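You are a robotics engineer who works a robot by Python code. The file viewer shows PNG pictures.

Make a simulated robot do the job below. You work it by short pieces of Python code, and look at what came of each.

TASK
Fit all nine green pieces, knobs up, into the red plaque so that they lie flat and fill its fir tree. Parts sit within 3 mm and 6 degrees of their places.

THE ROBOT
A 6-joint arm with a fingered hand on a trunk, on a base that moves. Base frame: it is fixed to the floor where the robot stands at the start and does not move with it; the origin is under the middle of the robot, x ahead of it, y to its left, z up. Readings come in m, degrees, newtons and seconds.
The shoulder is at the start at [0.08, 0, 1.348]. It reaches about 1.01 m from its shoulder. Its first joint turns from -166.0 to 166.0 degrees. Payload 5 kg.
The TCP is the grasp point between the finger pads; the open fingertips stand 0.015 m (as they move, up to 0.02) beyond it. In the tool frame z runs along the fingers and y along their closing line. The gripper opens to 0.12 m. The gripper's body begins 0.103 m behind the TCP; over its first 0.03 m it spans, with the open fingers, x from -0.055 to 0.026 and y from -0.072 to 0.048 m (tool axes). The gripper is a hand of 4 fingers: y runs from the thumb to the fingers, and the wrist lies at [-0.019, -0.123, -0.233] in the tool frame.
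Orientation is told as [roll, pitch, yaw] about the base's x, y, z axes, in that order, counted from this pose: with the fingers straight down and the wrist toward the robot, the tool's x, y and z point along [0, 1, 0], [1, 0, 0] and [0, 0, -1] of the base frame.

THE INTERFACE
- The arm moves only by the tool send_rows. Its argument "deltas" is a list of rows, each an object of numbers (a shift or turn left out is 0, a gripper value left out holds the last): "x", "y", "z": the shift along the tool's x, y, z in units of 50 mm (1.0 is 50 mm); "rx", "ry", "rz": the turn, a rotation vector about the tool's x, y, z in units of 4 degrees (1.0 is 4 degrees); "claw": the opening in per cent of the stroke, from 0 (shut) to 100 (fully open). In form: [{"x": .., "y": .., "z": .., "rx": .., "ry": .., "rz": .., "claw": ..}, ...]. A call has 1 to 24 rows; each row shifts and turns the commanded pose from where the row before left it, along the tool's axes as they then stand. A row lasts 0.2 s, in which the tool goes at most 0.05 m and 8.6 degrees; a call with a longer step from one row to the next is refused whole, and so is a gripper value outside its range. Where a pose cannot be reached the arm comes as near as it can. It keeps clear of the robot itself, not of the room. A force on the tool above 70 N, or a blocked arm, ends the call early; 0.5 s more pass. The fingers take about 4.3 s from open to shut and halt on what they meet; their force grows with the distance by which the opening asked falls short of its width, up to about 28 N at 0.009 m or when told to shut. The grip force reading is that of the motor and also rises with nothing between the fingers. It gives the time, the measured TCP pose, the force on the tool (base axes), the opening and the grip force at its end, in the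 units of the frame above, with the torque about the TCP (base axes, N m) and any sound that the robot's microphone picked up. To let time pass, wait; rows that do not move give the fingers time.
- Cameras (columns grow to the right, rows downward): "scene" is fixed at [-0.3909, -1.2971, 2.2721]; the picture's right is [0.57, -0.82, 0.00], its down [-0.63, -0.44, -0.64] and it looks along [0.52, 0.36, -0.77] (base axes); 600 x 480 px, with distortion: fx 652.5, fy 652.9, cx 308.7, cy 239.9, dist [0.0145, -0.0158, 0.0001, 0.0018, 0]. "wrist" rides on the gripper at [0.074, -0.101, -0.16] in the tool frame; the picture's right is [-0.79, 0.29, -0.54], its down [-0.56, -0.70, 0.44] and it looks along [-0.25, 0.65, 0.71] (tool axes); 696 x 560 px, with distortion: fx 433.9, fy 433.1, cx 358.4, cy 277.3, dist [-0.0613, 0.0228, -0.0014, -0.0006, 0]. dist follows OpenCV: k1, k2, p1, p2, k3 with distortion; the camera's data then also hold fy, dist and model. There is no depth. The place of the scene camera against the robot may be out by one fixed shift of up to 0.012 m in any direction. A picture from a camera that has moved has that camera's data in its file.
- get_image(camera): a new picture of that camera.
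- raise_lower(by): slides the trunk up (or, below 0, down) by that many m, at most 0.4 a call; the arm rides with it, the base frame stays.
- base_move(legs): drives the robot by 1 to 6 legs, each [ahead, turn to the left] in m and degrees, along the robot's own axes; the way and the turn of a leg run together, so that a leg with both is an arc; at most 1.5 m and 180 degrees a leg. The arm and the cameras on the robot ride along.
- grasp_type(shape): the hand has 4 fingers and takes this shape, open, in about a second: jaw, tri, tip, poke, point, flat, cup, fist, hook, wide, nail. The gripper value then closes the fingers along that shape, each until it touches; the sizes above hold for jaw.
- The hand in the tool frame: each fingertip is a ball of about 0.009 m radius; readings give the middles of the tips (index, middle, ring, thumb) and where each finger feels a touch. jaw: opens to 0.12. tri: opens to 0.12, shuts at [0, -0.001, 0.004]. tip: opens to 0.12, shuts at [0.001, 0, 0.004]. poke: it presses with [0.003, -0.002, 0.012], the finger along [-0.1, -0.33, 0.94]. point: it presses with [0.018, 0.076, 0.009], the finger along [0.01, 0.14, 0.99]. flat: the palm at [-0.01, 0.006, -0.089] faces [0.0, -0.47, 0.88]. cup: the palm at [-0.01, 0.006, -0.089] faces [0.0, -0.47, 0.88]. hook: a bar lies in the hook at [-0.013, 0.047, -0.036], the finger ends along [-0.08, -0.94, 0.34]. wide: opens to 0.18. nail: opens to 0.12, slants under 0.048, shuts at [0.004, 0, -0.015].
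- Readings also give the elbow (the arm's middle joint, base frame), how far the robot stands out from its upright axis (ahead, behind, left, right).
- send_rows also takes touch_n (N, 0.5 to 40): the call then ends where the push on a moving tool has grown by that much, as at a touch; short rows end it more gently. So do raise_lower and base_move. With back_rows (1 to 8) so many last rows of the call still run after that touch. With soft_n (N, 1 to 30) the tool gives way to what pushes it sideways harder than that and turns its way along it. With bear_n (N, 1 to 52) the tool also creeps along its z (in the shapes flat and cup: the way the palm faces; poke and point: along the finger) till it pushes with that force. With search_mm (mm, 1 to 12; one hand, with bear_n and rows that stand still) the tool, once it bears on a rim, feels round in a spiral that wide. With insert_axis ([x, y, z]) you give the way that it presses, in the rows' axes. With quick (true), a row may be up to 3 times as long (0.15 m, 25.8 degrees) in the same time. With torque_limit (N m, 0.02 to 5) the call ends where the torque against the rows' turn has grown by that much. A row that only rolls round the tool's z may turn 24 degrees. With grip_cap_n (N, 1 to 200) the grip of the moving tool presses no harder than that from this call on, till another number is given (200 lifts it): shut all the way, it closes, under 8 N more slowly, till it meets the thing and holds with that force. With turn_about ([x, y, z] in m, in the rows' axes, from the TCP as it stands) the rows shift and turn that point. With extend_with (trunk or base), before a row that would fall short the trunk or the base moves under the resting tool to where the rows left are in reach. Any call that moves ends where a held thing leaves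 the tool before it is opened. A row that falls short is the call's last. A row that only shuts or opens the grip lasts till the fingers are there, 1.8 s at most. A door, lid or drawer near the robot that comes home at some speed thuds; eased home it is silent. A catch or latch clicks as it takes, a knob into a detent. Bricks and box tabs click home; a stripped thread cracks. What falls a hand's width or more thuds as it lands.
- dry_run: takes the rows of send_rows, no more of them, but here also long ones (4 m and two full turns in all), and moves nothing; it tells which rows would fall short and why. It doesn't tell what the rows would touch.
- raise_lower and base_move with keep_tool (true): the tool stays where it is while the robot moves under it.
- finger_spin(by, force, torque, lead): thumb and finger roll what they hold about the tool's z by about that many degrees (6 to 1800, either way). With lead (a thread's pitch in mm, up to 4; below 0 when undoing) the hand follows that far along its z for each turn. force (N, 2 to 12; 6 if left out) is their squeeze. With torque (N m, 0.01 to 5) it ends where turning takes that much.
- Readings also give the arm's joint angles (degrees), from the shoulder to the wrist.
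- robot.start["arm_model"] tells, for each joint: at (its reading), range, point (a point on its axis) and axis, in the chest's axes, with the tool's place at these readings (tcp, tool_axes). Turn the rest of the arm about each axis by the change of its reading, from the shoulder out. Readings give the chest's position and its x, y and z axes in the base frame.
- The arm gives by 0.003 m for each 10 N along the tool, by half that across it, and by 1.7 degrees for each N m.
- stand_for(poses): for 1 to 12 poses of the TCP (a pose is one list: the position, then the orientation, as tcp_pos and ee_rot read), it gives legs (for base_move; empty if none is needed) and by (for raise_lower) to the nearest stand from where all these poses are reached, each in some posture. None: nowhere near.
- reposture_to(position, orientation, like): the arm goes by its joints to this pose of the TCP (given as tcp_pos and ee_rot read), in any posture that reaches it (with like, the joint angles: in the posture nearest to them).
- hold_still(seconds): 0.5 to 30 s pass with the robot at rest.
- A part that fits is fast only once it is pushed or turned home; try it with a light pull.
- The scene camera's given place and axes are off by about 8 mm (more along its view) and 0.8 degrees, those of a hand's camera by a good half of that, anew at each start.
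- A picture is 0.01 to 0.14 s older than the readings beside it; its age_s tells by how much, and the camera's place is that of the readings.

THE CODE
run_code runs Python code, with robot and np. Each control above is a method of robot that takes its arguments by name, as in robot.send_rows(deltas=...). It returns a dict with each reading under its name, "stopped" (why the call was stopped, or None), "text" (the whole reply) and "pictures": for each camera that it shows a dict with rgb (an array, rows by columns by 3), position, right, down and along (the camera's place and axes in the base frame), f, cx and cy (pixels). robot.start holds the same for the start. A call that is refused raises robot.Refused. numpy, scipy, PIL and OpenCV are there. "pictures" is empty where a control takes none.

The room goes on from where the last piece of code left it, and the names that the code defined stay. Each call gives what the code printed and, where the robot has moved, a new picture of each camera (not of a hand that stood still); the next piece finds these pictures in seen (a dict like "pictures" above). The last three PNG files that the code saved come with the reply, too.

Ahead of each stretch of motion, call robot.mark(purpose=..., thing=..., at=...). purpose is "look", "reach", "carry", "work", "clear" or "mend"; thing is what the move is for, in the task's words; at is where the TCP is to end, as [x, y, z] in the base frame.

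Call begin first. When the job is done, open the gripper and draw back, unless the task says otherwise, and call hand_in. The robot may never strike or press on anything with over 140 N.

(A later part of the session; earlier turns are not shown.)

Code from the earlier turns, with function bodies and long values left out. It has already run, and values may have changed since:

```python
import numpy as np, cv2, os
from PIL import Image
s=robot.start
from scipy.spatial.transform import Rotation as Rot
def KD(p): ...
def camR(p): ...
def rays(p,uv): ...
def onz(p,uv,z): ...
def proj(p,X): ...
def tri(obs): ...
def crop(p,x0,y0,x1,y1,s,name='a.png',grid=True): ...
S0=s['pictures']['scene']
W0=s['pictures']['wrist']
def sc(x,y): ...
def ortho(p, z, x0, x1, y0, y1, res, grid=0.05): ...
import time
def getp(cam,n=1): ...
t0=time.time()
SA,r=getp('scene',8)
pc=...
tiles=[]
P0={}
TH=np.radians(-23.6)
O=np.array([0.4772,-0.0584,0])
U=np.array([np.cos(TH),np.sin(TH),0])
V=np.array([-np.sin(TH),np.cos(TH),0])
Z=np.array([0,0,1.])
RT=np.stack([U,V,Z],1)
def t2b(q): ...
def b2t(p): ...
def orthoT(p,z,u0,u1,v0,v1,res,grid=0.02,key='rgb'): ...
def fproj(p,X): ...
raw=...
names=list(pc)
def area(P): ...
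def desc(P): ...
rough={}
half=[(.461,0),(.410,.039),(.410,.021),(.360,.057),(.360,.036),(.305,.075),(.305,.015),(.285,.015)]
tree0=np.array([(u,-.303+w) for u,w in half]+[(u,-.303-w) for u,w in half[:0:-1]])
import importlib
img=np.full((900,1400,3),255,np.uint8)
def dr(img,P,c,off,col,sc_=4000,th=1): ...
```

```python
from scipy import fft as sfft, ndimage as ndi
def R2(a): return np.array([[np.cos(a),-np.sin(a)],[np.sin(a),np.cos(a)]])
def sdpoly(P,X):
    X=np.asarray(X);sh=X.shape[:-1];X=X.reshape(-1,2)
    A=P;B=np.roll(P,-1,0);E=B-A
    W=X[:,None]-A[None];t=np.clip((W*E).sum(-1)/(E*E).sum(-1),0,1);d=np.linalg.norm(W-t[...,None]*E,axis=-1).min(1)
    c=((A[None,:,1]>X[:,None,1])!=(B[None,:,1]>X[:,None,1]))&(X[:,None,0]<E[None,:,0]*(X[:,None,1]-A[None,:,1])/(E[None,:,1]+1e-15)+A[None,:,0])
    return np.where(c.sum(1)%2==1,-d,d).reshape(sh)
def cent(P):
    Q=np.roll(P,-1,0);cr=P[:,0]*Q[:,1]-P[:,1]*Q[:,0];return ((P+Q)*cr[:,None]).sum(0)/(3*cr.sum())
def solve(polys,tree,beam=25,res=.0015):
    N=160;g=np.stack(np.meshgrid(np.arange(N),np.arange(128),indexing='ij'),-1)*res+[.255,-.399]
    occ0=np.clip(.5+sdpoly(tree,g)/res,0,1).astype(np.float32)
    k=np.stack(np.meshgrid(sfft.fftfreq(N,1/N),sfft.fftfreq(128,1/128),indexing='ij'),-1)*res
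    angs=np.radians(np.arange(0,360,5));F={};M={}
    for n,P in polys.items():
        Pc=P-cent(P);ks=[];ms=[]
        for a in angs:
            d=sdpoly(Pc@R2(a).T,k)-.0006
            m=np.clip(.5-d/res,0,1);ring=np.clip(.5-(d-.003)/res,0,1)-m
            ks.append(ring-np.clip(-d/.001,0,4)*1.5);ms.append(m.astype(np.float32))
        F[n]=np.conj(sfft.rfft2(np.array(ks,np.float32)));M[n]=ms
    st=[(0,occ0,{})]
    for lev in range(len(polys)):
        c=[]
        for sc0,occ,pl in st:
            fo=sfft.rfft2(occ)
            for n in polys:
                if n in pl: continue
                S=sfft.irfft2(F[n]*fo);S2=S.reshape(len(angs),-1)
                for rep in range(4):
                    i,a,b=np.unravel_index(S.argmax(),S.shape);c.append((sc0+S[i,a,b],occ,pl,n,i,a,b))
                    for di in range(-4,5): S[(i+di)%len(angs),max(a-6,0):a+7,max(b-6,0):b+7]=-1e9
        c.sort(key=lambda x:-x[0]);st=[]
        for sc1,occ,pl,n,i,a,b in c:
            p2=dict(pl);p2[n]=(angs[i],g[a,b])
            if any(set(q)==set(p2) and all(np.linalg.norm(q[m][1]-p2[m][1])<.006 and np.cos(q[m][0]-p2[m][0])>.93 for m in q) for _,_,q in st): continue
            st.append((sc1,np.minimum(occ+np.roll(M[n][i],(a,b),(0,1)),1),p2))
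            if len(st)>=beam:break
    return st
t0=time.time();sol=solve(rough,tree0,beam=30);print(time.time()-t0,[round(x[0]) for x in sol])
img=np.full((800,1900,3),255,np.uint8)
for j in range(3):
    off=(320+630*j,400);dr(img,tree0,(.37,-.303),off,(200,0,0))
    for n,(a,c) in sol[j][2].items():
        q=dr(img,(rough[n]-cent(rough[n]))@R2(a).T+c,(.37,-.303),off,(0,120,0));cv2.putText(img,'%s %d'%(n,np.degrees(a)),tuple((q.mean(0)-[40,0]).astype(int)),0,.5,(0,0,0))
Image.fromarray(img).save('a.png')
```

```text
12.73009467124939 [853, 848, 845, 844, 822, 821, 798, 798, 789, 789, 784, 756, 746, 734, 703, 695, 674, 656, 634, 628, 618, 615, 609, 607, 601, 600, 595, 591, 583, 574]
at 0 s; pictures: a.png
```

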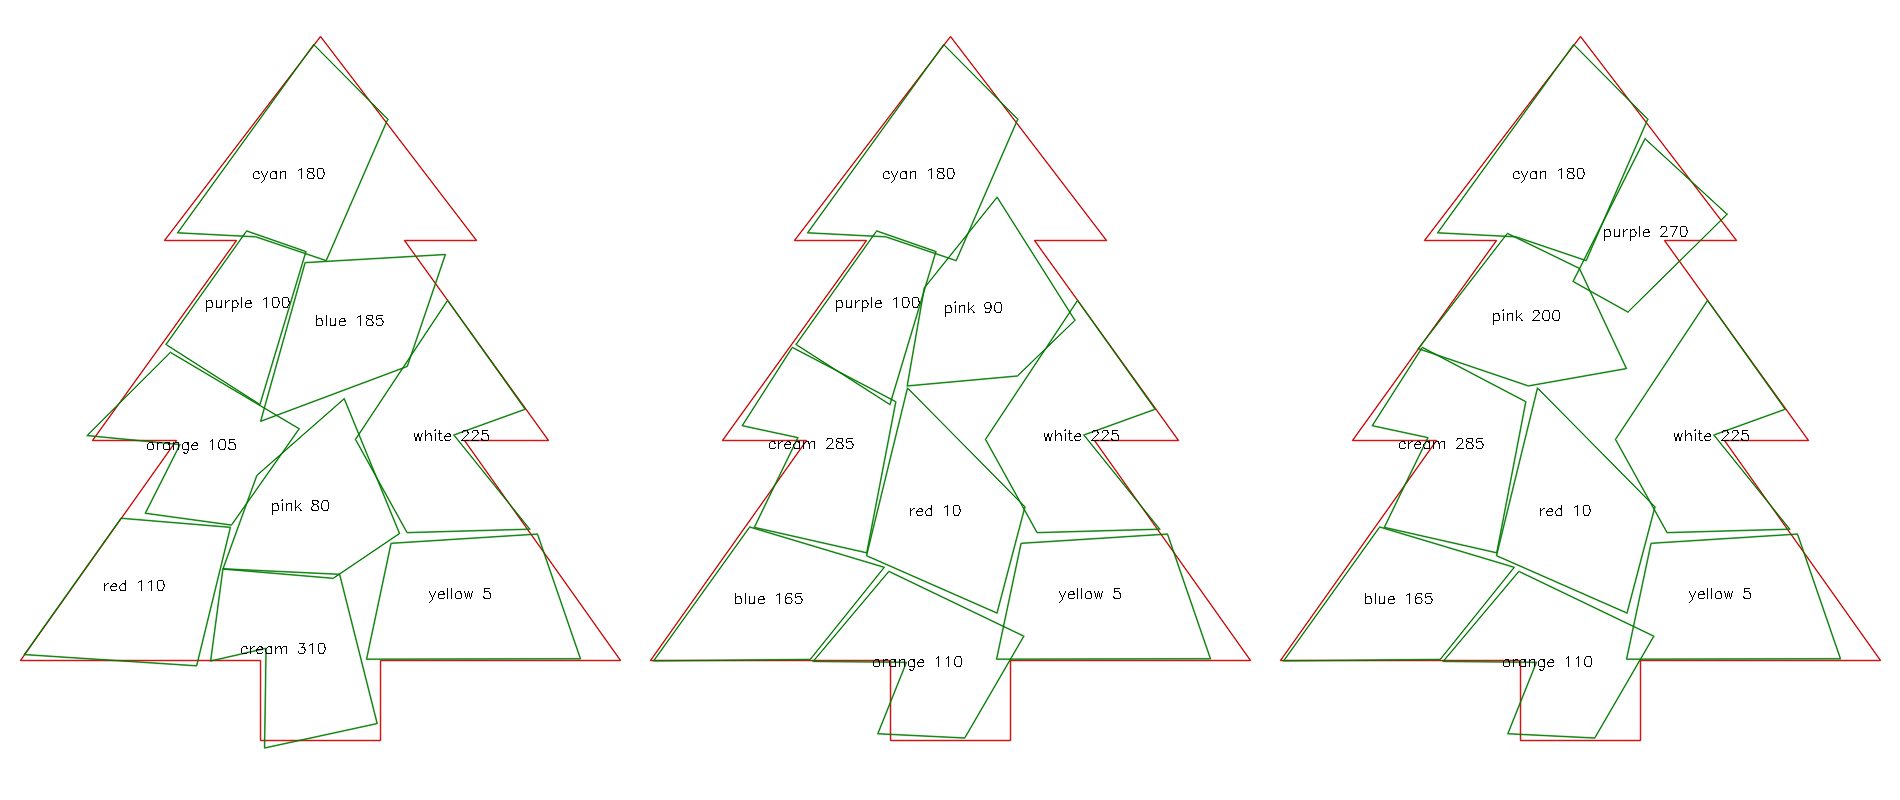

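```python
raw['white']=[(645,475),(578,598),(535,520),(462,635),(625,670),(693,588)]
raw['white']=[(645,475),(560,592),(538,520),(462,635),(625,670),(693,588)]
raw['orange']=[(968,915),(905,975),(938,1088),(1078,1035),(1065,918),(1005,990)]
for i,n in enumerate(names):
    q=np.array(raw[n],float)-[400*(i%3),400*(i//3)]
    B=np.c_[P0[n][0]+.05-q[:,1]*.00025,P0[n][1]+.05-q[:,0]*.00025,np.full(len(q),.811)]
    P=b2t(B)[:,:2]
    if area(P)<0:P=P[::-1]
    rough[n]=P
def showsol(sol,polys,tree,k=3):
    img=np.full((800,1900,3),255,np.uint8)
    for j in range(k):
        off=(320+630*j,400);dr(img,tree,(.37,-.303),off,(200,0,0))
        for n,(a,c) in sol[j][2].items():
            q=dr(img,(polys[n]-cent(polys[n]))@R2(a).T+c,(.37,-.303),off,(0,120,0));cv2.putText(img,'%s %d'%(n,np.degrees(a)),tuple((q.mean(0)-[40,0]).astype(int)),0,.5,(0,0,0))
    Image.fromarray(img).save('a.png')
t0=time.time();sol=solve(rough,tree0,beam=80);print(time.time()-t0,[round(x[0]) for x in sol][:10])
showsol(sol,rough,tree0)
tiles=[]
for n,uv in pc.items():
    x,y=int(uv[0]),int(uv[1]);t=cv2.resize(SA['rgb'][y-15:y+15,x-15:x+15],None,fx=13,fy=13,interpolation=cv2.INTER_NEAREST);tiles.append(t)
Image.fromarray(np.vstack([np.hstack(tiles[i:i+3]) for i in (0,3,6)])).save('b.png')
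```

```text
27.836148500442505 [906, 905, 902, 893, 892, 890, 888, 881, 878, 876]
at 0 s; pictures: a.png, b.png
```

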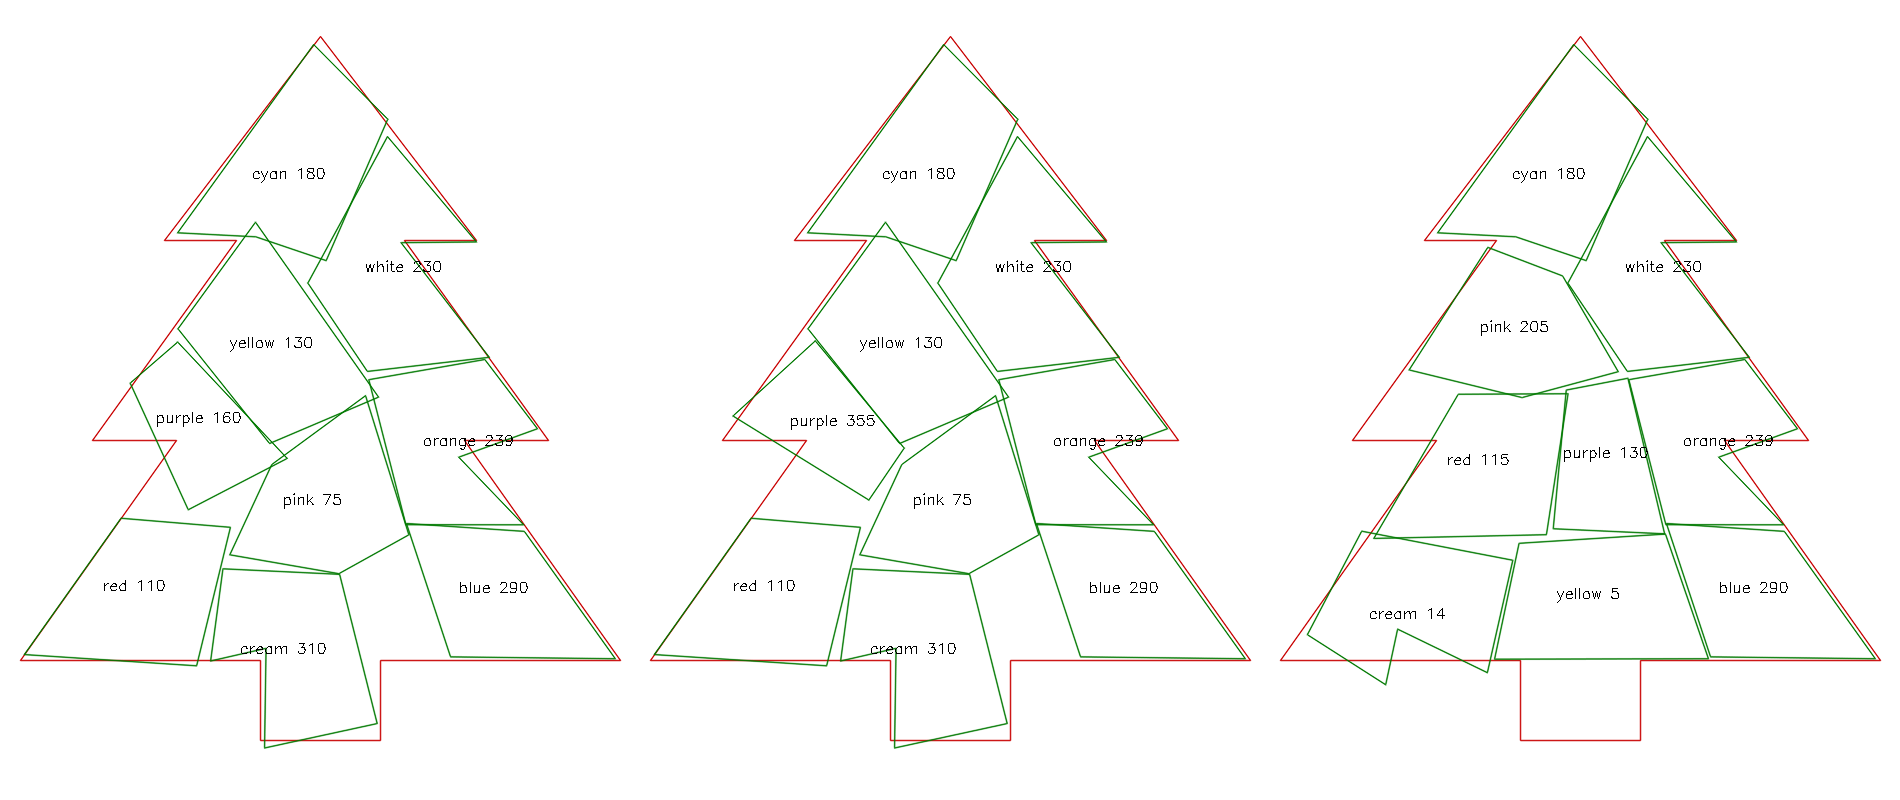

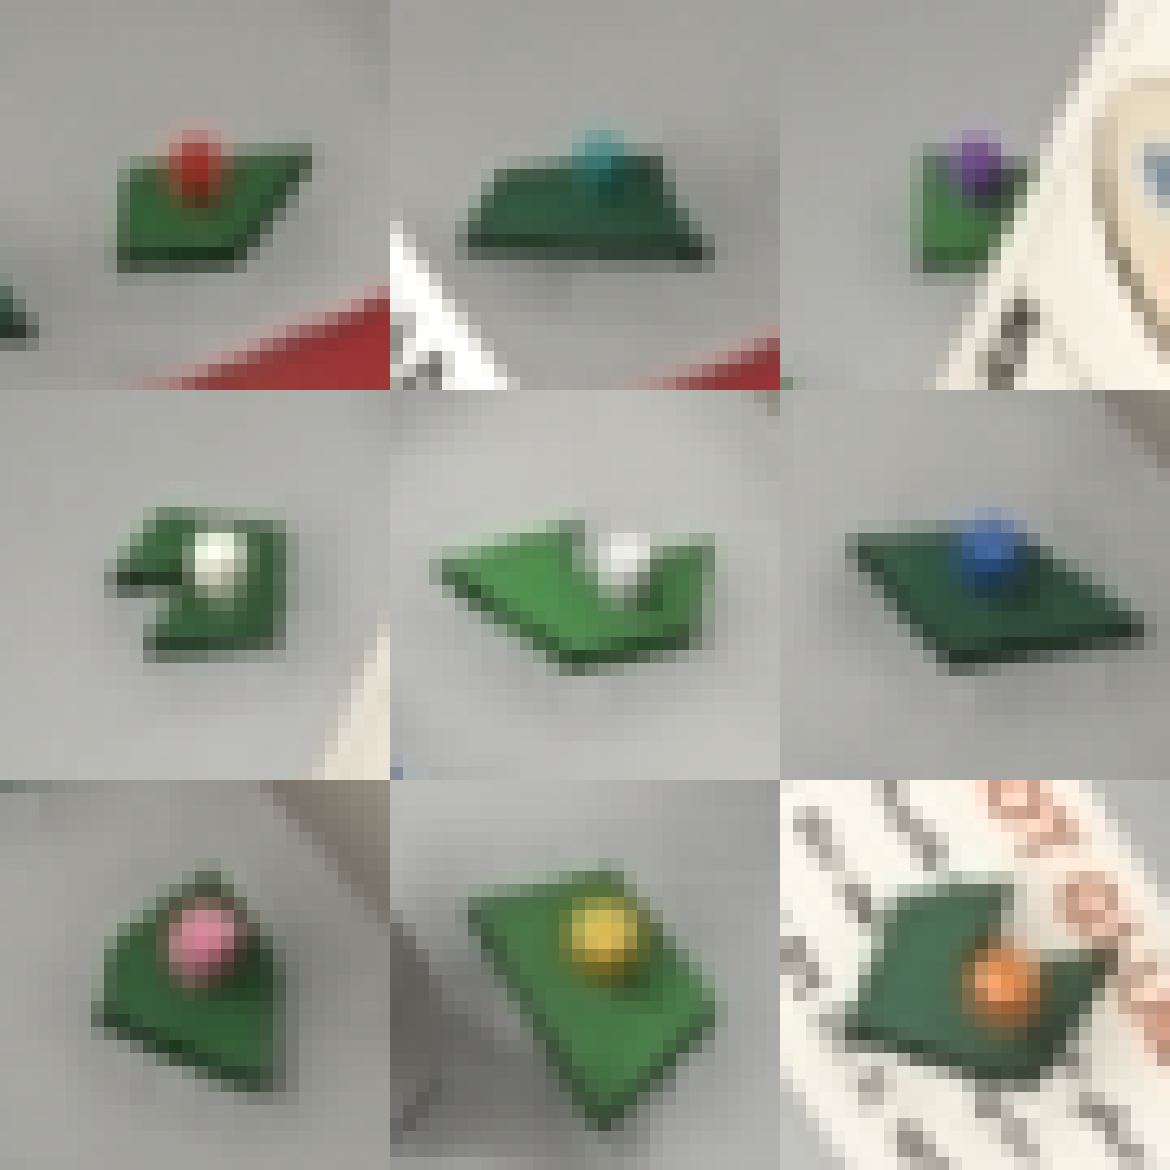

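```python
AM=s['arm_model'];q0=np.radians(AM['at']);PT=np.array(AM['point']);AX=np.array(AM['axis']);RNG=np.radians(AM['range'])
AX=np.array([a/np.linalg.norm(a) if np.linalg.norm(a)>0 else a for a in AX])
RT0=np.array([[0,1,0],[1,0,0],[0,0,-1.]]);TCP0=np.array(AM['tcp'])
def rod(a,t):
    K=np.array([[0,-a[2],a[1]],[a[2],0,-a[0]],[-a[1],a[0],0]]);return np.eye(3)+np.sin(t)*K+(1-np.cos(t))*K@K
def Rz(t): return rod(Z,t)
def eeR(rot): return Rot.from_euler('xyz',rot,degrees=True).as_matrix()@RT0
def Ree(R): return Rot.from_matrix(R@RT0.T).as_euler('xyz',degrees=True)
def fk(q):
    R=np.eye(3);t=np.zeros(3);fr=[]
    for i in range(7):
        if i!=2:
            Ri=rod(AX[i],q[i]-q0[i]);t=t+R@(PT[i]-Ri@PT[i]);R=R@Ri
        fr.append((R,t))
    return R@TCP0+t,R@RT0,fr
WT=RT0.T@(PT[5]-TCP0);SH=PT[1];L1=np.linalg.norm(PT[3]-SH);L2=np.linalg.norm(PT[5]-PT[3])
def elev(d): return np.arctan2(d[2],np.hypot(d[0],d[1]))
e1_0=elev(PT[3]-SH);e2_0=elev(PT[5]-PT[3]);az0=np.arctan2(*(PT[5]-SH)[[1,0]])
wrap=lambda a:(a+np.pi)%(2*np.pi)-np.pi
def sang(a,b,n):
    a=a-n*(a@n);b=b-n*(b@n);return np.arctan2(np.cross(a,b)@n,a@b)
def ik(p,R):  # chest frame, wrist branch as at start (q6<0)
    w=p+R@WT;d=w-SH;D=np.linalg.norm(d)
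    if D>L1+L2-1e-4 or D<abs(L1-L2)+.01: return None
    az=np.arctan2(d[1],d[0]);a=np.arccos((L1*L1+D*D-L2*L2)/(2*L1*D));b=np.arccos((L2*L2+D*D-L1*L1)/(2*L2*D))
    e1=elev(d)-a;e2=elev(d)+b;q=q0.copy();q[0]=q0[0]-wrap(az-az0);q[1]=q0[1]+e1-e1_0;q[3]=q0[3]+(e2-e1)-(e2_0-e1_0)
    R4=rod(AX[0],q[0]-q0[0])@rod(AX[1],q[1]-q0[1])@rod(AX[3],q[3]-q0[3]);M=R4.T@R@RT0.T
    a7=M@AX[6];n=np.cross(AX[4],a7);ang=np.arctan2(np.linalg.norm(n),AX[4]@a7)
    q[5]=q0[5]-(ang-np.arccos(AX[4]@AX[6]));q[4]=wrap(q0[4]+sang(AX[6],a7,AX[4]))
    M7=(rod(AX[4],q[4]-q0[4])@rod(AX[5],q[5]-q0[5])).T@M;q[6]=wrap(q0[6]+sang(AX[5],M7@AX[5],AX[6]));return q
print(np.degrees(ik(TCP0,RT0)),WT,L1,L2)
qq=ik(np.array([.5,.1,-.7]),eeR([0,0,100]));print(np.degrees(qq),fk(qq)[0],Ree(fk(qq)[1]))
# spheres: tool frame
HS=[]
for t in np.linspace(0.03,.10,4): HS.append([*(WT+t*np.array([0,.602,.7985])),.040])
for y,z in ((-.05,-.135),(-.025,-.13),(0,-.118),(.025,-.10)):
    for x in (-.035,-.015,.004): HS.append([x,y,z,.027])
for x in (-.04,-.015,.01):
    HS+= [[x,.055,-.075,.018],[x,.055,-.045,.018]]
HS+=[[.005,.035,-.02,.015],[0,-.055,-.09,.022],[0,-.05,-.06,.018],[0,-.035,-.025,.015],[.002,.018,.002,.011],[0,-.018,.002,.011]]
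HS+=[[.074,-.101,-.16,.022],[.078,-.111,-.171,.026],[.04,-.095,-.175,.02]]
HS=np.array(HS)
def spheres(q):
    p,R,fr=fk(q);out=[np.c_[HS[:,:3]@R.T+p,HS[:,3]]]
    def add(i,pts,r): Ri,ti=fr[i];out.append(np.c_[np.array(pts)@Ri.T+ti,np.full(len(pts),r)])
    add(4,[PT[5]+AX[5]*t for t in(-.025,0,.025)],.044)
    add(3,[PT[5]-AX[4]*t for t in np.linspace(.04,.22,8)],.043)
    add(3,[PT[5]-AX[4]*t for t in (.25,.28)],.052)
    add(3,[PT[3]+AX[3]*t for t in(-.03,0,.03)],.06)
    add(1,[SH+(PT[3]-SH)*t for t in np.linspace(.2,.85,6)],.07)
    return np.vstack(out)
def sdbox(X,lo,hi):
    c=(np.array(lo)+hi)/2;h=(np.array(hi)-lo)/2;d=np.abs(X-c)-h;return np.linalg.norm(np.maximum(d,0),axis=1)+np.minimum(d.max(1),0)
def sdcyl(X,u,v,r,top):
    d=np.stack([np.hypot(X[:,0]-u,X[:,1]-v)-r,X[:,2]-top],1);return np.linalg.norm(np.maximum(d,0),axis=1)+np.minimum(d.max(1),0)
CARD=np.array([[.052,.80],[.24,.80],[.24,.812],[.213,.86],[.213,1.066],[.205,1.066]]);CARDV=[-.638,-.218];WALL=.545
def sdcard(X):
    d=np.stack([sdpoly(CARD,X[:,[0,2]]),np.maximum(X[:,1]-CARDV[1],CARDV[0]-X[:,1])],1);return np.linalg.norm(np.maximum(d,0),axis=1)+np.minimum(d.max(1),0)
def obst(X):
    return dict(card=sdcard(X),wall=WALL-X[:,0],pen=np.minimum(sdcyl(X,.168,-.838,.02,.93),sdcyl(X,.168,-.838,.013,.972)),music=np.minimum(sdcyl(X,.385,-.647,.062,.86),sdcyl(X,.385,-.647,.033,.91)),dome=sdcyl(X,.235,-.735,.036,.88),tray=sdcyl(X,.34,-.83,.06,.835),lwall=.45-X[:,1])
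def chestT(stand):  # stand: u,v,heading(table frame, deg),z
    return np.array([stand[0],stand[1],stand[3]]),Rz(np.radians(stand[2]))
def check(stand,p,R): # p,R in table frame
    c,Rc=chestT(stand);q=ik(Rc.T@(p-c),Rc.T@R)
    if q is None: return None,-1,'reach',-99
    jm=np.degrees(np.delete(np.minimum(q-RNG[:,0],RNG[:,1]-q),2).min())
    S=spheres(q);X=S[:,:3]@Rc.T+c;o={k:(v-S[:,3]).min() for k,v in obst(X).items()};k=min(o,key=o.get)
    return q,o[k],k,jm
def RY(psi): return Rz(np.radians(psi))@RT0
plan=dict(cyan=(180,(.421,-.296)),white=(-130,(.395,-.314)),pink=(-155,(.390,-.286)),orange=(-121,(.357,-.33)),blue=(-70,(.32,-.348)),yellow=(5,(.32,-.303)),red=(110,(.32,-.26)),cream=(-70,(.355,-.278)),purple=(130,(.355,-.305)))
KN={n:b2t(P0[n])[:2] for n in names}
def scan(stand,uv,z=.827,st=10):
    out={}
    for psi in range(-180,180,st):
        q,d,k,jm=check(stand,np.array([*uv,z]),RY(psi));out[psi]=d if jm>3 else -1
    return out
stand=(-.2,-.45,0,1.52)
print('psi   ',' '.join('%4d'%p for p in range(-180,180,15)))
for n in plan:
    for lab,uv in(('pick',KN[n]),('put ',plan[n][1])):
        print(n[:3],lab[:2],' '.join('%4d'%(d*1000) if d>-1 else '   .' for d in scan(stand,uv,st=15).values()))
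```

```text
[  10.31   39.89    0.    105.37    6.52 -108.59   -6.18] [-0.0194 -0.1229 -0.233 ] 0.40893015296013574 0.3420222799760273
[   2.1972   12.8112    0.       70.3757   36.061   -91.8069 -103.8276] [ 0.5  0.1 -0.7] [-0.0001 -0.0006 99.9999]
psi    -180 -165 -150 -135 -120 -105  -90  -75  -60  -45  -30  -15    0   15   30   45   60   75   90  105  120  135  150  165
cya pi    .    .    .    .    .    .    .    .   39   28   16    0  -20  -42  -43  -40  -36  -28  -13   11    .    .    .    .
cya pu    .    .    .    .    .    .   19    0  -20  -31  -34  -41  -42  -37  -38  -33  -24  -10   13   23    .    .    .    .
whi pi    .    .    .    .    .  -28   -2  -14  -26  -33  -39  -39  -39  -37  -32  -22   -5   23    .    .    .    .    .    .
whi pu    .    .    .    .    .   19    2  -19  -32  -39  -36  -44  -45  -38  -43  -39  -33  -23   -6   17    .    .    .    .
pin pi    .    .    .    .    .    .    .    .    .   13    .    .    .    .    .    .    .    .    .    .    .    .    .    .
pin pu    .    .    .    .    .    .    7  -17  -31  -38  -39  -44  -44  -42  -42  -38  -34  -24   -8   14   28    .    .    .
ora pi  -19   -7    6    1   11   33   45   43   37   27   13    3    0    0   -5  -11   -2    6   13    .    .    0  -11  -21
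ora pu    .    .    .   28   18   -6  -23  -34  -36  -37  -44  -37  -37  -44  -35  -37  -34  -34  -25  -10    9   33    .    .
blu pi    .    .    .    .    .    .    .   13   -1  -10   -9    6   13    .    .    .    .    .    .    .    .    .    .    .
blu pu   27    .   16    0  -14  -26  -34  -43  -46  -47  -46  -39  -43  -48  -42  -46  -45  -40  -32  -26  -14    0   11   22
yel pi    .  -29  -25  -20  -10  -10  -17  -25  -36  -31  -32  -26  -13    0   10   16    .    .    .    .    .    .    .    .
yel pu   33    .    .   14   -5  -20  -31  -40  -46  -39  -46  -39  -43  -48  -42  -47  -45  -40  -32  -26  -13    2   17   32
red pi    .    .    .    .    .    .    .    .    .   24   -6  -24  -30  -30  -27  -19   -6   17    .    .    .    .    .    .
red pu    .    .    .   21    9  -12  -22  -24  -24  -28  -41  -39  -41  -48  -42  -47  -45  -39  -32  -25  -11    7   26   32
cre pi  -18    .    .    .    .    .    .    .    6    0    5   14   26   32   36   36   29   20   13   -1  -25  -44  -18  -27
cre pu    .    .    .    .    .    8  -15  -29  -37  -38  -44  -37  -36  -43  -36  -38  -36  -33  -25  -10   11   40    .    .
pur pi   18   41   66    .    .   48   49   41   36   37   42   51   60   50   39   23    6  -21  -49  -33  -39  -36  -23   -5
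pur pu    .    .    .    .   28   -1  -20  -32  -36  -37  -43  -36  -36  -43  -37  -39  -36  -33  -25  -11    9   34    .    .
at 0 s; pictures: none, as the robot has not moved
```

```python
def bestz(st3,p,R,D=.742):
    sh=np.array(st3[:2])+.08*np.array([np.cos(np.radians(st3[2])),np.sin(np.radians(st3[2]))]);w=p+R@WT;h=np.linalg.norm(w[:2]-sh)
    if h>D: return None
    return min(1.555,w[2]+np.sqrt(D*D-h*h))
def RYR(psi,rho=0): return RY(psi)@rod(np.array([0,1.,0]),np.radians(rho))
def scan2(st3,uv,z,rho=0,st=10):
    out=[]
    for psi in range(-180,180,st):
        p=np.array([*uv,z]);R=RYR(psi,rho);h=bestz(st3,p,R)
        if h is None: out.append(-1);continue
        q,d,k,jm=check((*st3,h),p,R);out.append(d if jm>3 else -1)
    return np.array(out)
def table(st3,rho=0,pr=True):
    res={}
    if pr:print(st3,rho);print('psi   ',' '.join('%3d'%(p/10) for p in range(-180,180,10)))
    for n in plan:
        a=scan2(st3,KN[n],.827,rho);b=scan2(st3,plan[n][1],.834,rho)
        if pr:
            for lab,x in(('pi',a),('pu',b)):print(n[:3],lab,' '.join('%3d'%(d*1000) if d>-1 else '  .' for d in x))
        m=np.minimum(a,np.roll(b,-int(round(plan[n][0]/10))));res[n]=(int(m.max()*1000),-180+10*int(m.argmax()))
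    return res
print(table((-.17,-.5,0)))
for u in(-.13,-.17,-.21):
    for v in(-.4,-.47,-.54): print(u,v,table((u,v,0),pr=False))
crop(S0,0,280,200,480,5,'a.png')
```

```text
(-0.17, -0.5, 0) 0
psi    -18 -17 -16 -15 -14 -13 -12 -11 -10  -9  -8  -7  -6  -5  -4  -3  -2  -1   0   1   2   3   4   5   6   7   8   9  10  11  12  13  14  15  16  17
cya pi   .   .   .   .   .   .   .   .  -3  10  26  32  36  36  27  13   2  -9 -24 -35 -35 -36 -30 -28 -22 -13  -3  10  31  43  35  27  21  11   4  -2
cya pu   .   .   .   .   .   . -25 -13   1  19  36  23   4  -5 -15 -19 -23 -26 -27 -26 -23 -23 -17 -14  -7   3  15  31  35  17   0 -14 -28 -39 -46   .
whi pi   .   .   . -59 -59 -55 -47 -35 -20  -2   9  -3 -11 -20 -23 -28 -29 -29 -29 -29 -26 -21 -16  -9   3  18  34  28   8 -10 -27 -41 -53 -61   .   .
whi pu -23   .   .   . -11  -7   0  12  27  37  14   0 -12 -18 -25 -27 -31 -32 -33 -32 -28 -29 -24 -23 -17  -9   0  11  27  42  25  11  -1 -12 -19 -23
pin pi   .   .   . -83 -83 -79 -71 -59 -44 -26  -6  15  23  16  10   6   4   3   4  -1  -6  -8  -8  -6  -2   2   .   .   .   .   .   .   .   .   .   .
pin pu -19   .   .   .   .  -2   5  17  32  32  20   3 -10 -18 -24 -28 -31 -32 -32 -32 -30 -29 -26 -23 -17 -10  -2   9  27  44  31  17   2  -8 -15 -19
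ora pi -19 -12  -2   6   1   2  11  25  41  45  45  41  37  32  22  13   6   1   0   3   0  -5 -10  -9  -2   5   8  13  15   .   .   .  -2 -11 -18 -21
ora pu  14   .   .   .  26  30  38  34  15   0 -11 -20 -25 -31 -34 -36 -35 -36 -33 -36 -37 -32 -33 -29 -26 -23 -17  -8   1  12  27  42  36  26  19  15
blu pi   .   .   . -74 -74 -70 -62 -51 -35 -17   2  11   1  -4  -6  -1   7  12  13   6   2   0   0   2   5  11  19   9   .   .   .   .   .   .   .   .
blu pu  33   .   .   .  21  22  11   0 -10 -18 -25 -31 -36 -44 -46 -42 -38 -39 -37 -41 -42 -39 -39 -42 -42 -30 -25 -20 -15  -7   2  11  23  32  33  33
yel pi -27 -33 -24 -25 -22 -17 -10 -10 -13 -17 -20 -30 -36 -31 -31 -32 -30 -22 -13  -5   3  10  15  15  15  15  10   6   2  -3   .   .   . -26 -26 -30
yel pu  33  27   .   .   .  22  26  11  -1 -12 -21 -29 -35 -33 -45 -42 -38 -39 -37 -41 -42 -39 -39 -42 -42 -30 -24 -19 -14  -6   5  15  29  36  33  33
red pi   .   .   .   .   .   .   .   .   . -27 -14   0  13  17  16  13   1  -7 -11 -13 -11  -9  -3   4  17  36  44  38  25   4 -14 -31 -45 -56   .   .
red pu  33  27   .   .   .  22  26  24  11  -3 -13 -18 -24 -27 -22 -41 -38 -39 -37 -41 -42 -42 -39 -42 -42 -30 -24 -17 -11  -2   9  22  39  36  33  33
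cre pi -18   2  24  47  41  32   .   .   .  12  14  11   6   1   1   5  11  18  26  29  34  36  38  35  29  22  18  13   5 -10 -26 -39 -37 -18 -19 -35
cre pu  15  19   .   .   .  31  35  33  29  14  -2 -14 -21 -29 -33 -35 -38 -40 -38 -36 -36 -32 -33 -29 -25 -22 -16  -7   4  16  33  51  38  27  19  15
pur pi  24  31  41  50  61   .   .   .  48  49  43  39  36  36  38  42  48  55  60  54  46  39  29  18   4 -13 -32 -50 -38 -37 -37 -38 -34 -13   0  18
pur pu  16  19   .   .  28  32  39  36  22   5  -8 -18 -23 -30 -34 -36 -37 -39 -36 -36 -37 -33 -33 -29 -26 -23 -17  -8   1  13  28  45  39  27  20  16
{'cyan': (31, 100), 'white': (0, 60), 'pink': (15, -70), 'orange': (36, -100), 'blue': (11, -70), 'yellow': (-6, 110), 'red': (33, 70), 'cream': (38, -150), 'purple': (45, 0)}
-0.13 -0.4 {'cyan': (16, -80), 'white': (-3, -90), 'pink': (14, -70), 'orange': (26, -90), 'blue': (-6, -60), 'yellow': (-10, -120), 'red': (5, 110), 'cream': (10, -160), 'purple': (25, 20)}
-0.13 -0.47 {'cyan': (18, -80), 'white': (-2, -90), 'pink': (15, -70), 'orange': (26, -90), 'blue': (2, -70), 'yellow': (-10, -110), 'red': (18, 80), 'cream': (27, -140), 'purple': (28, 20)}
-0.13 -0.54 {'cyan': (24, 100), 'white': (-2, -90), 'pink': (14, -70), 'orange': (33, -100), 'blue': (-9, -30), 'yellow': (-10, -110), 'red': (27, 80), 'cream': (36, -150), 'purple': (36, 10)}
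-0.17 -0.4 {'cyan': (33, -80), 'white': (-3, -90), 'pink': (13, -70), 'orange': (33, -100), 'blue': (11, -70), 'yellow': (-10, -110), 'red': (11, 70), 'cream': (24, -160), 'purple': (36, 10)}
-0.17 -0.47 {'cyan': (35, -80), 'white': (-2, -90), 'pink': (15, -70), 'orange': (35, -100), 'blue': (18, -70), 'yellow': (-7, 110), 'red': (27, 80), 'cream': (39, -150), 'purple': (39, 0)}
-0.17 -0.54 {'cyan': (30, 100), 'white': (1, 60), 'pink': (15, -70), 'orange': (36, -100), 'blue': (-3, -30), 'yellow': (-3, 110), 'red': (31, 60), 'cream': (36, -150), 'purple': (52, 0)}
-0.21 -0.4 {'cyan': (49, -90), 'white': (3, 50), 'pink': (3, -70), 'orange': (34, -100), 'blue': (21, -70), 'yellow': (-10, -110), 'red': (33, 70), 'cream': (24, -160), 'purple': (49, -10)}
-0.21 -0.47 {'cyan': (34, -80), 'white': (6, 50), 'pink': (15, -70), 'orange': (36, -100), 'blue': (22, -60), 'yellow': (-7, 100), 'red': (28, 60), 'cream': (33, -150), 'purple': (48, -10)}
-0.21 -0.54 {'cyan': (16, 110), 'white': (15, 60), 'pink': (14, -70), 'orange': (30, -100), 'blue': (21, -70), 'yellow': (-3, 110), 'red': (19, 50), 'cream': (24, -160), 'purple': (45, -20)}
at 0 s; pictures: a.png
```

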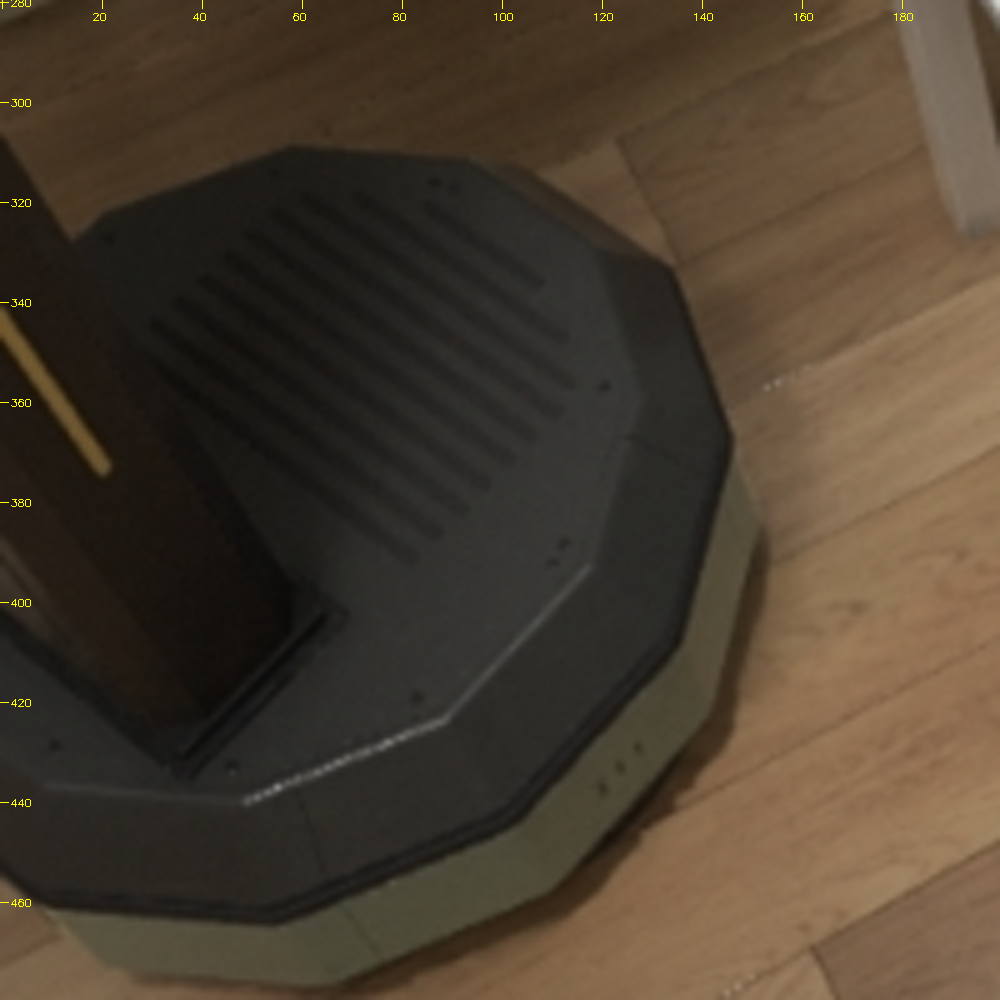

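```python
def chestB(r): return np.array(r['chest position']),np.array(r['chest axes']).T
def overlay(p,r,x0,y0,x1,y1,sf,name):
    c,Rc=chestB(r);S=spheres(np.radians(r['joint angles']));X=S[:,:3]@Rc.T+c
    im=cv2.resize(p['rgb'][y0:y1,x0:x1],None,fx=sf,fy=sf,interpolation=cv2.INTER_CUBIC).copy()
    uv=(fproj(p,X)-[x0,y0]+.5)*sf;rr=S[:,3]/((X-p['position'])@p['along'])*p['f']*sf
    for a,b in zip(uv,rr): cv2.circle(im,(int(a[0]),int(a[1])),int(b),(255,255,0),1)
    Image.fromarray(im).save(name)
overlay(SA,s,0,0,240,220,5,'a.png')
crop(SA,360,380,500,480,8,'b.png')
crop((np.clip(W0['rgb']*1.6,0,255)).astype(np.uint8),60,230,360,540,4,'c.png')
```

```text
at 0 s; pictures: a.png, b.png, c.png
```

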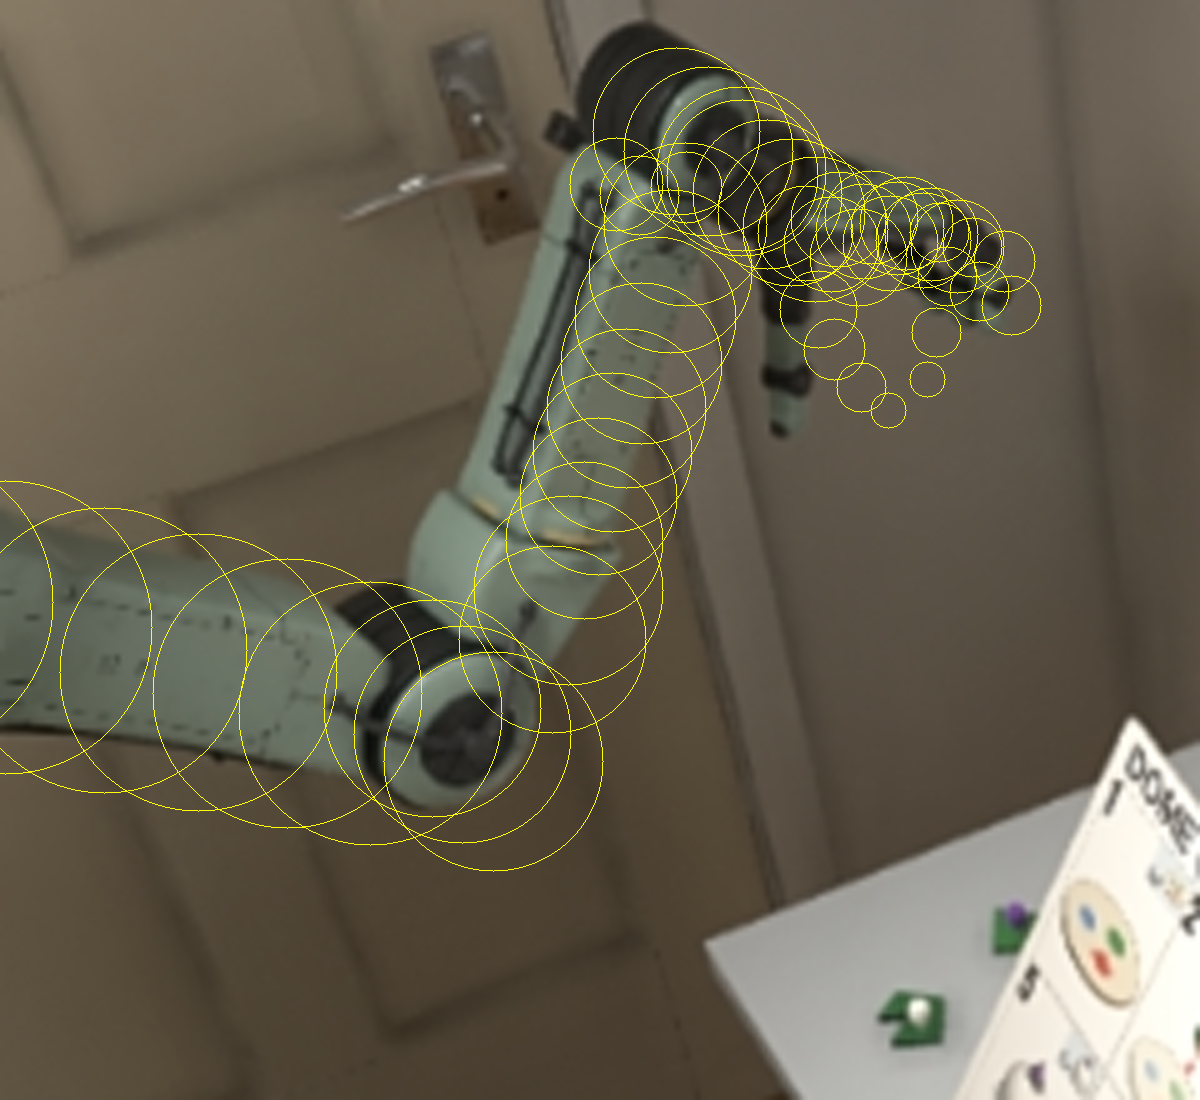

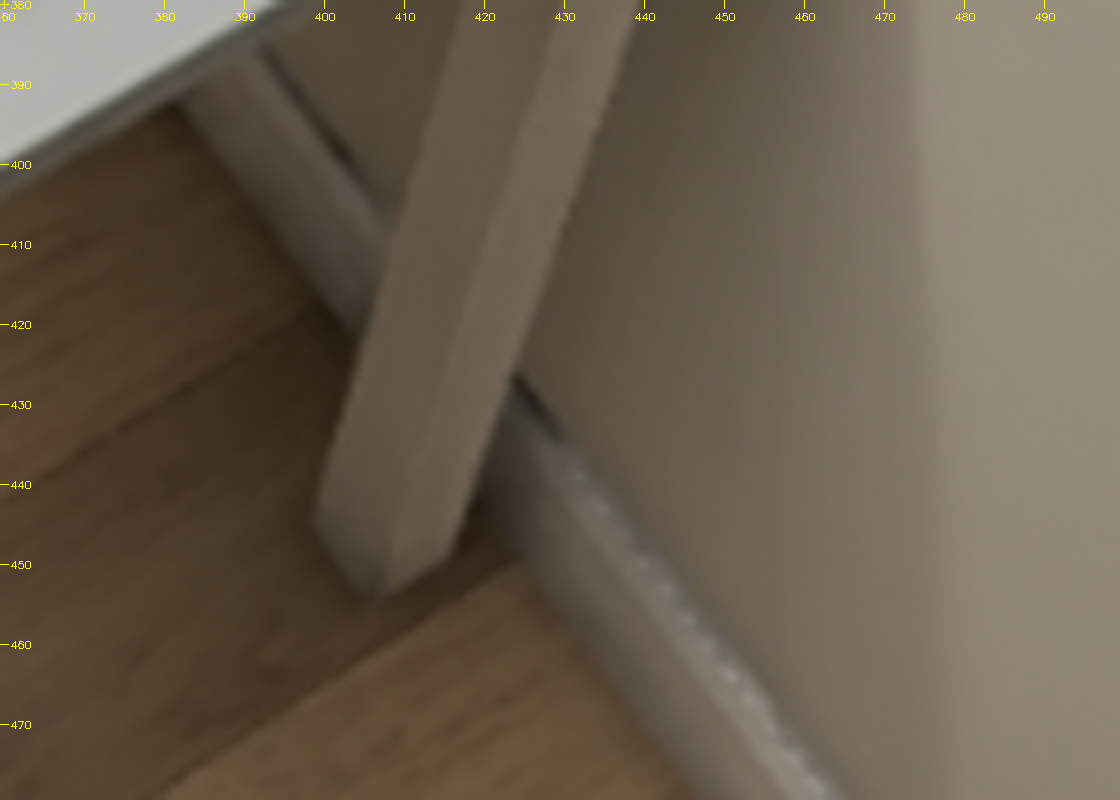

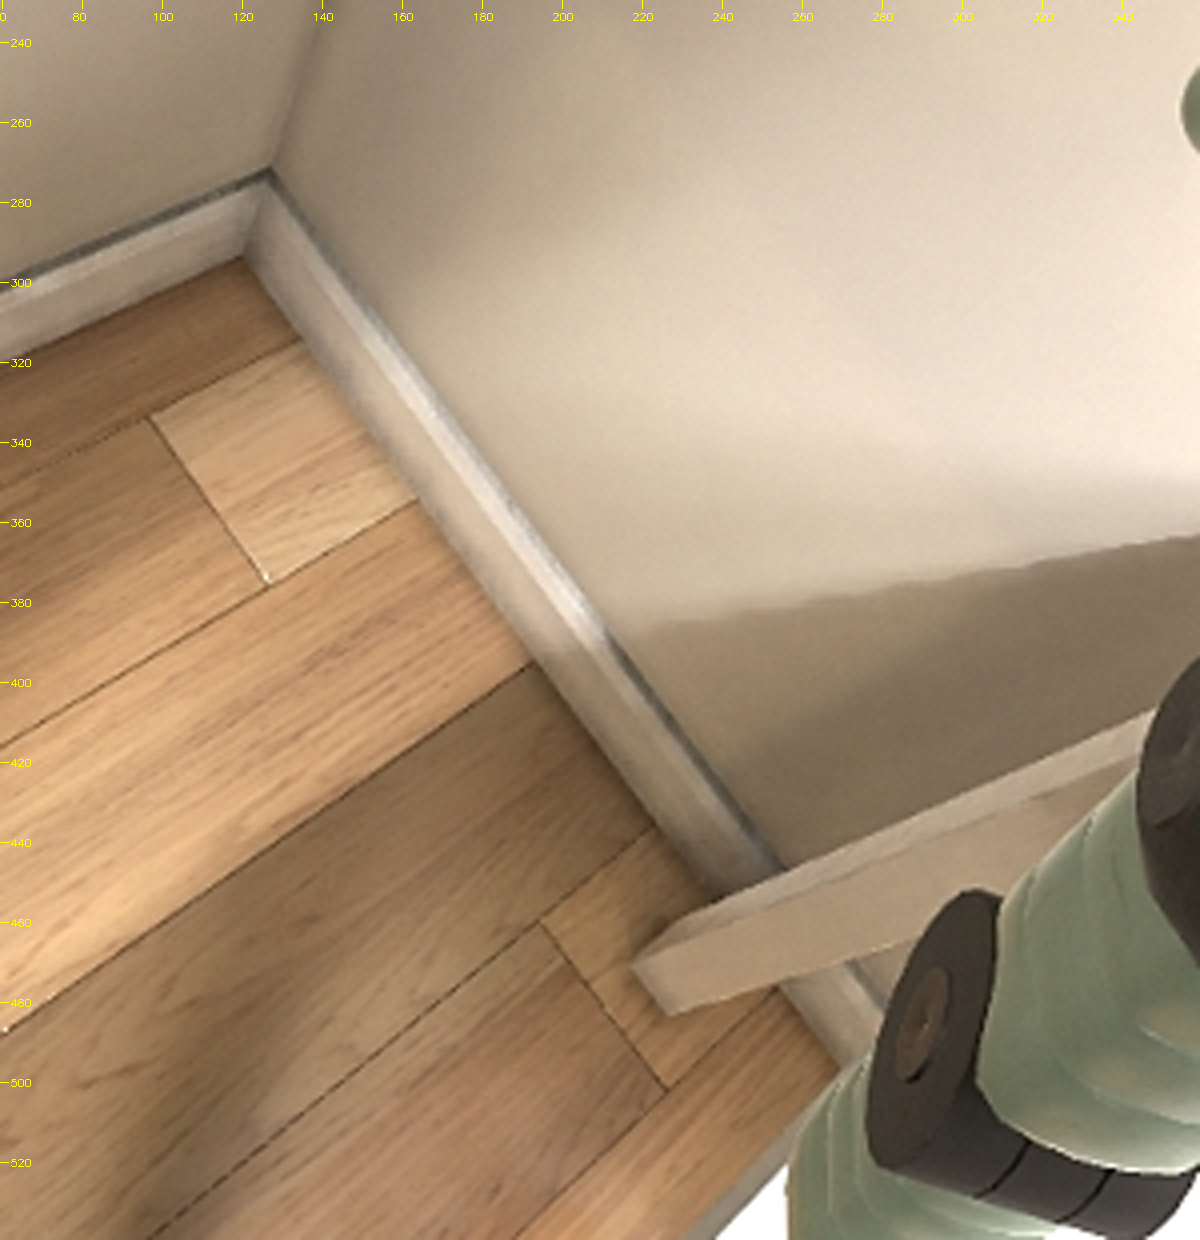

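```python
from scipy.optimize import least_squares
def adj(p,x):  # x: rotvec(cam frame), shift (cam frame)
    R=camR(p);R2_=R@Rot.from_rotvec(x[:3]).as_matrix();q=dict(p);q['position']=np.array(p['position'])+R@x[3:6];q['right'],q['down'],q['along']=R2_.T;return q
ch=np.array([0,0,1.348]);tcp=TCP0+ch
known=[(tcp+RT0@[0.0002,-0.069,0.0024],(157.5,83.1)),(PT[5]+ch,(133.3,21.3)),(PT[3]+ch,(85,139)),(tcp+RT0@[-0.0356,0.0695,-0.0003],(197.8,62))]
pairs=[((303.6,179.3),(502,535.5)),((312.2,183),(518,543.5)),((290.1,182.6),(484.3,557.5)),((273,175.5),(439.5,534.3))]
def res(x):
    a=adj(SA,x[:6]);w=adj(W0,x[6:]);r=[x[:3]/.008,x[3:6]/.007,x[6:9]/.0045,x[9:]/.003]
    for X,uv in known: r.append((fproj(a,X)[0]-uv)/1.0)
    zs=[]
    for m,n in pairs:
        X,_=tri([(a,m),(w,n)]);r+= [(fproj(a,X)[0]-m)/.4,(fproj(w,X)[0]-n)/.5];zs.append(X[2])
    L=np.vstack([onz(w,[(120,293.5),(163.5,354),(193,394.5),(269,496)],0),onz(a,[(381,393),(404,421.5),(424,450),(447,479)],0)])[:,:2]
    L=L-L.mean(0);n=np.linalg.svd(L)[2][1];n*=np.sign(n[0]);r.append(L@n/.004)
    T=onz(a,[sc(87,317),sc(655,88),sc(1385,908),sc(713,1312)],zs[3]-.006)
    e=np.roll(T,-1,0)-T;e/=np.linalg.norm(e,axis=1)[:,None];r.append((e*np.roll(e,1,0)).sum(1)/.006)
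    return np.concatenate(r)
o=least_squares(res,np.zeros(12));print(o.cost,np.degrees(o.x[:3]),o.x[3:6],np.degrees(o.x[6:9]),o.x[9:])
XS=o.x[:6];SC=adj(SA,XS);w=adj(W0,o.x[6:])
for m,n in pairs: print(b2t(tri([(SC,m),(w,n)])[0]))
zt=tri([(SC,pairs[3][0]),(w,pairs[3][1])])[0][2]-.006
print('corners',b2t(onz(SC,[sc(87,317),sc(655,88),sc(1385,908),sc(713,1312)],zt)))
print('skirt',b2t(np.vstack([onz(w,[(120,293.5),(163.5,354),(193,394.5),(269,496)],0),onz(SC,[(381,393),(404,421.5),(424,450),(447,479)],0)])))
print('legs',b2t(onz(SC,[(398,445),(406,454.5),(416,449),(192,327),(202,324)],0)),b2t(onz(w,[(217,470),(227,483),(229,459)],0)))
```

```text
5.0124101208177105 [-0.4902  0.5848  0.17  ] [0.0003 0.0063 0.0001] [ 0.0577  0.0094 -0.1038] [ 0.0003 -0.0004 -0.0001]
[ 0.4583 -0.2633  0.7966]
[ 0.4721 -0.2915  0.7967]
[ 0.415  -0.2528  0.7959]
[ 0.39   -0.1888  0.786 ]
corners [[ 0.0128 -0.0165  0.78  ]
 [ 0.5272 -0.0212  0.78  ]
 [ 0.5248 -0.9615  0.78  ]
 [ 0.0077 -0.9618  0.78  ]]
skirt [[ 0.5331  0.5164  0.    ]
 [ 0.5317  0.3044  0.    ]
 [ 0.5307  0.1641  0.    ]
 [ 0.5293 -0.1877  0.    ]
 [ 0.5261 -0.705   0.    ]
 [ 0.5308 -0.8402  0.    ]
 [ 0.5262 -0.9622  0.    ]
 [ 0.5295 -1.0842  0.    ]]
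legs [[ 0.4589 -0.899   0.    ]
 [ 0.4621 -0.9414  0.    ]
 [ 0.5043 -0.9444  0.    ]
 [ 0.0488 -0.0685  0.    ]
 [ 0.0893 -0.0771  0.    ]] [[ 0.4623 -0.0377  0.    ]
 [ 0.4626 -0.0815  0.    ]
 [ 0.5041 -0.037   0.    ]]
at 0 s; pictures: none, as the robot has not moved
```

```python
ZT=0.78
Tc=onz(SC,[sc(87,317),sc(655,88),sc(1385,908),sc(713,1312)],ZT)
d=(Tc[0]-Tc[3])+(Tc[1]-Tc[2]);TH=np.arctan2(d[1],d[0])-np.pi/2
U=np.array([np.cos(TH),np.sin(TH),0]); V=np.array([-np.sin(TH),np.cos(TH),0]);RT=np.stack([U,V,Z],1);O=Tc[0]*[1,1,0]
print(np.degrees(TH),O,b2t(Tc),'robot',b2t([0,0,0]))
for n,uv in pc.items(): KN[n]=b2t(onz(SC,uv,ZT+.006))[0,:2];print(n,KN[n])
o_=SC['position']
for b,t in ((sc(275,468),sc(425,133)),(sc(533,880),sc(727,548))):
    c=onz(SC,b,ZT)[0];e=onz(SC,sc(533,880),ZT)[0]-onz(SC,sc(275,468),ZT)[0];d=rays(SC,t)[0];print('card',b2t(c),b2t(o_+d*((c-o_)@e)/(d@e)))
print(b2t(onz(SC,sc(778,765),ZT)))
for n,b,t in(('pen',sc(853,1037),sc(863,900)),('music',sc(965,680),sc(972,590)),('dome',sc(850,865),sc(848,818)),('tray',sc(1070,905),sc(1072,893))):
    pb=onz(SC,b,ZT)[0];d=rays(SC,t)[0];print(n,b2t(pb),b2t(o_+d*((pb-o_)[:2]@d[:2])/(d[:2]@d[:2])))
print('wall',b2t(onz(SC,[(381,393),(404,421.5),(424,450),(447,479)],0)))
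for z in(.2,.3):print('col',onz(SC,[(35,432),(62,402),(146,367),(134,333),(58,309),(56,464)],z))
print(onz(SC,[(153,385),(141,424),(66,477)],.02))
```

```text
-23.82573585653668 [ 0.4823 -0.0787  0.    ] [[ 0.      0.      0.78  ]
 [ 0.5144 -0.0027  0.78  ]
 [ 0.5157 -0.943   0.78  ]
 [-0.0013 -0.9453  0.78  ]] robot [-0.473  -0.1228  0.    ]
red [ 0.435  -0.1585]
cyan [ 0.3599 -0.1442]
purple [ 0.1691 -0.0954]
cream [ 0.081  -0.1317]
white [ 0.4456 -0.4814]
blue [ 0.4612 -0.7776]
pink [ 0.4702 -0.8581]
yellow [ 0.225  -0.8679]
orange [ 0.0725 -0.8503]
card [ 0.0587 -0.2179  0.78  ] [ 0.2102 -0.2208  1.0446]
card [ 0.0506 -0.6313  0.78  ] [ 0.2001 -0.6342  1.0365]
[[ 0.2369 -0.6394  0.78  ]]
pen [ 0.1674 -0.8385  0.78  ] [ 0.1675 -0.8386  0.9471]
music [ 0.3863 -0.6478  0.78  ] [ 0.3845 -0.6464  0.8828]
dome [ 0.2352 -0.7316  0.78  ] [ 0.2326 -0.7297  0.837 ]
tray [ 0.3413 -0.8329  0.78  ] [ 0.3412 -0.8328  0.795 ]
wall [[ 0.516  -0.6864  0.    ]
 [ 0.5212 -0.8216  0.    ]
 [ 0.5171 -0.9436  0.    ]
 [ 0.5209 -1.0656  0.    ]]
col [[-0.1808 -0.0806  0.2   ]
 [-0.0578 -0.0735  0.2   ]
 [ 0.1999 -0.2168  0.2   ]
 [ 0.2769 -0.0851  0.2   ]
 [ 0.1919  0.2223  0.2   ]
 [-0.2147 -0.2182  0.2   ]]
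col [[-0.1911 -0.1396  0.3   ]
 [-0.0741 -0.1329  0.3   ]
 [ 0.1712 -0.2692  0.3   ]
 [ 0.2444 -0.1439  0.3   ]
 [ 0.1635  0.1487  0.3   ]
 [-0.2234 -0.2705  0.3   ]]
[[ 0.2112 -0.1961  0.02  ]
 [ 0.0733 -0.2657  0.02  ]
 [-0.2105 -0.1864  0.02  ]]
at 0 s; pictures: none, as the robot has not moved
```

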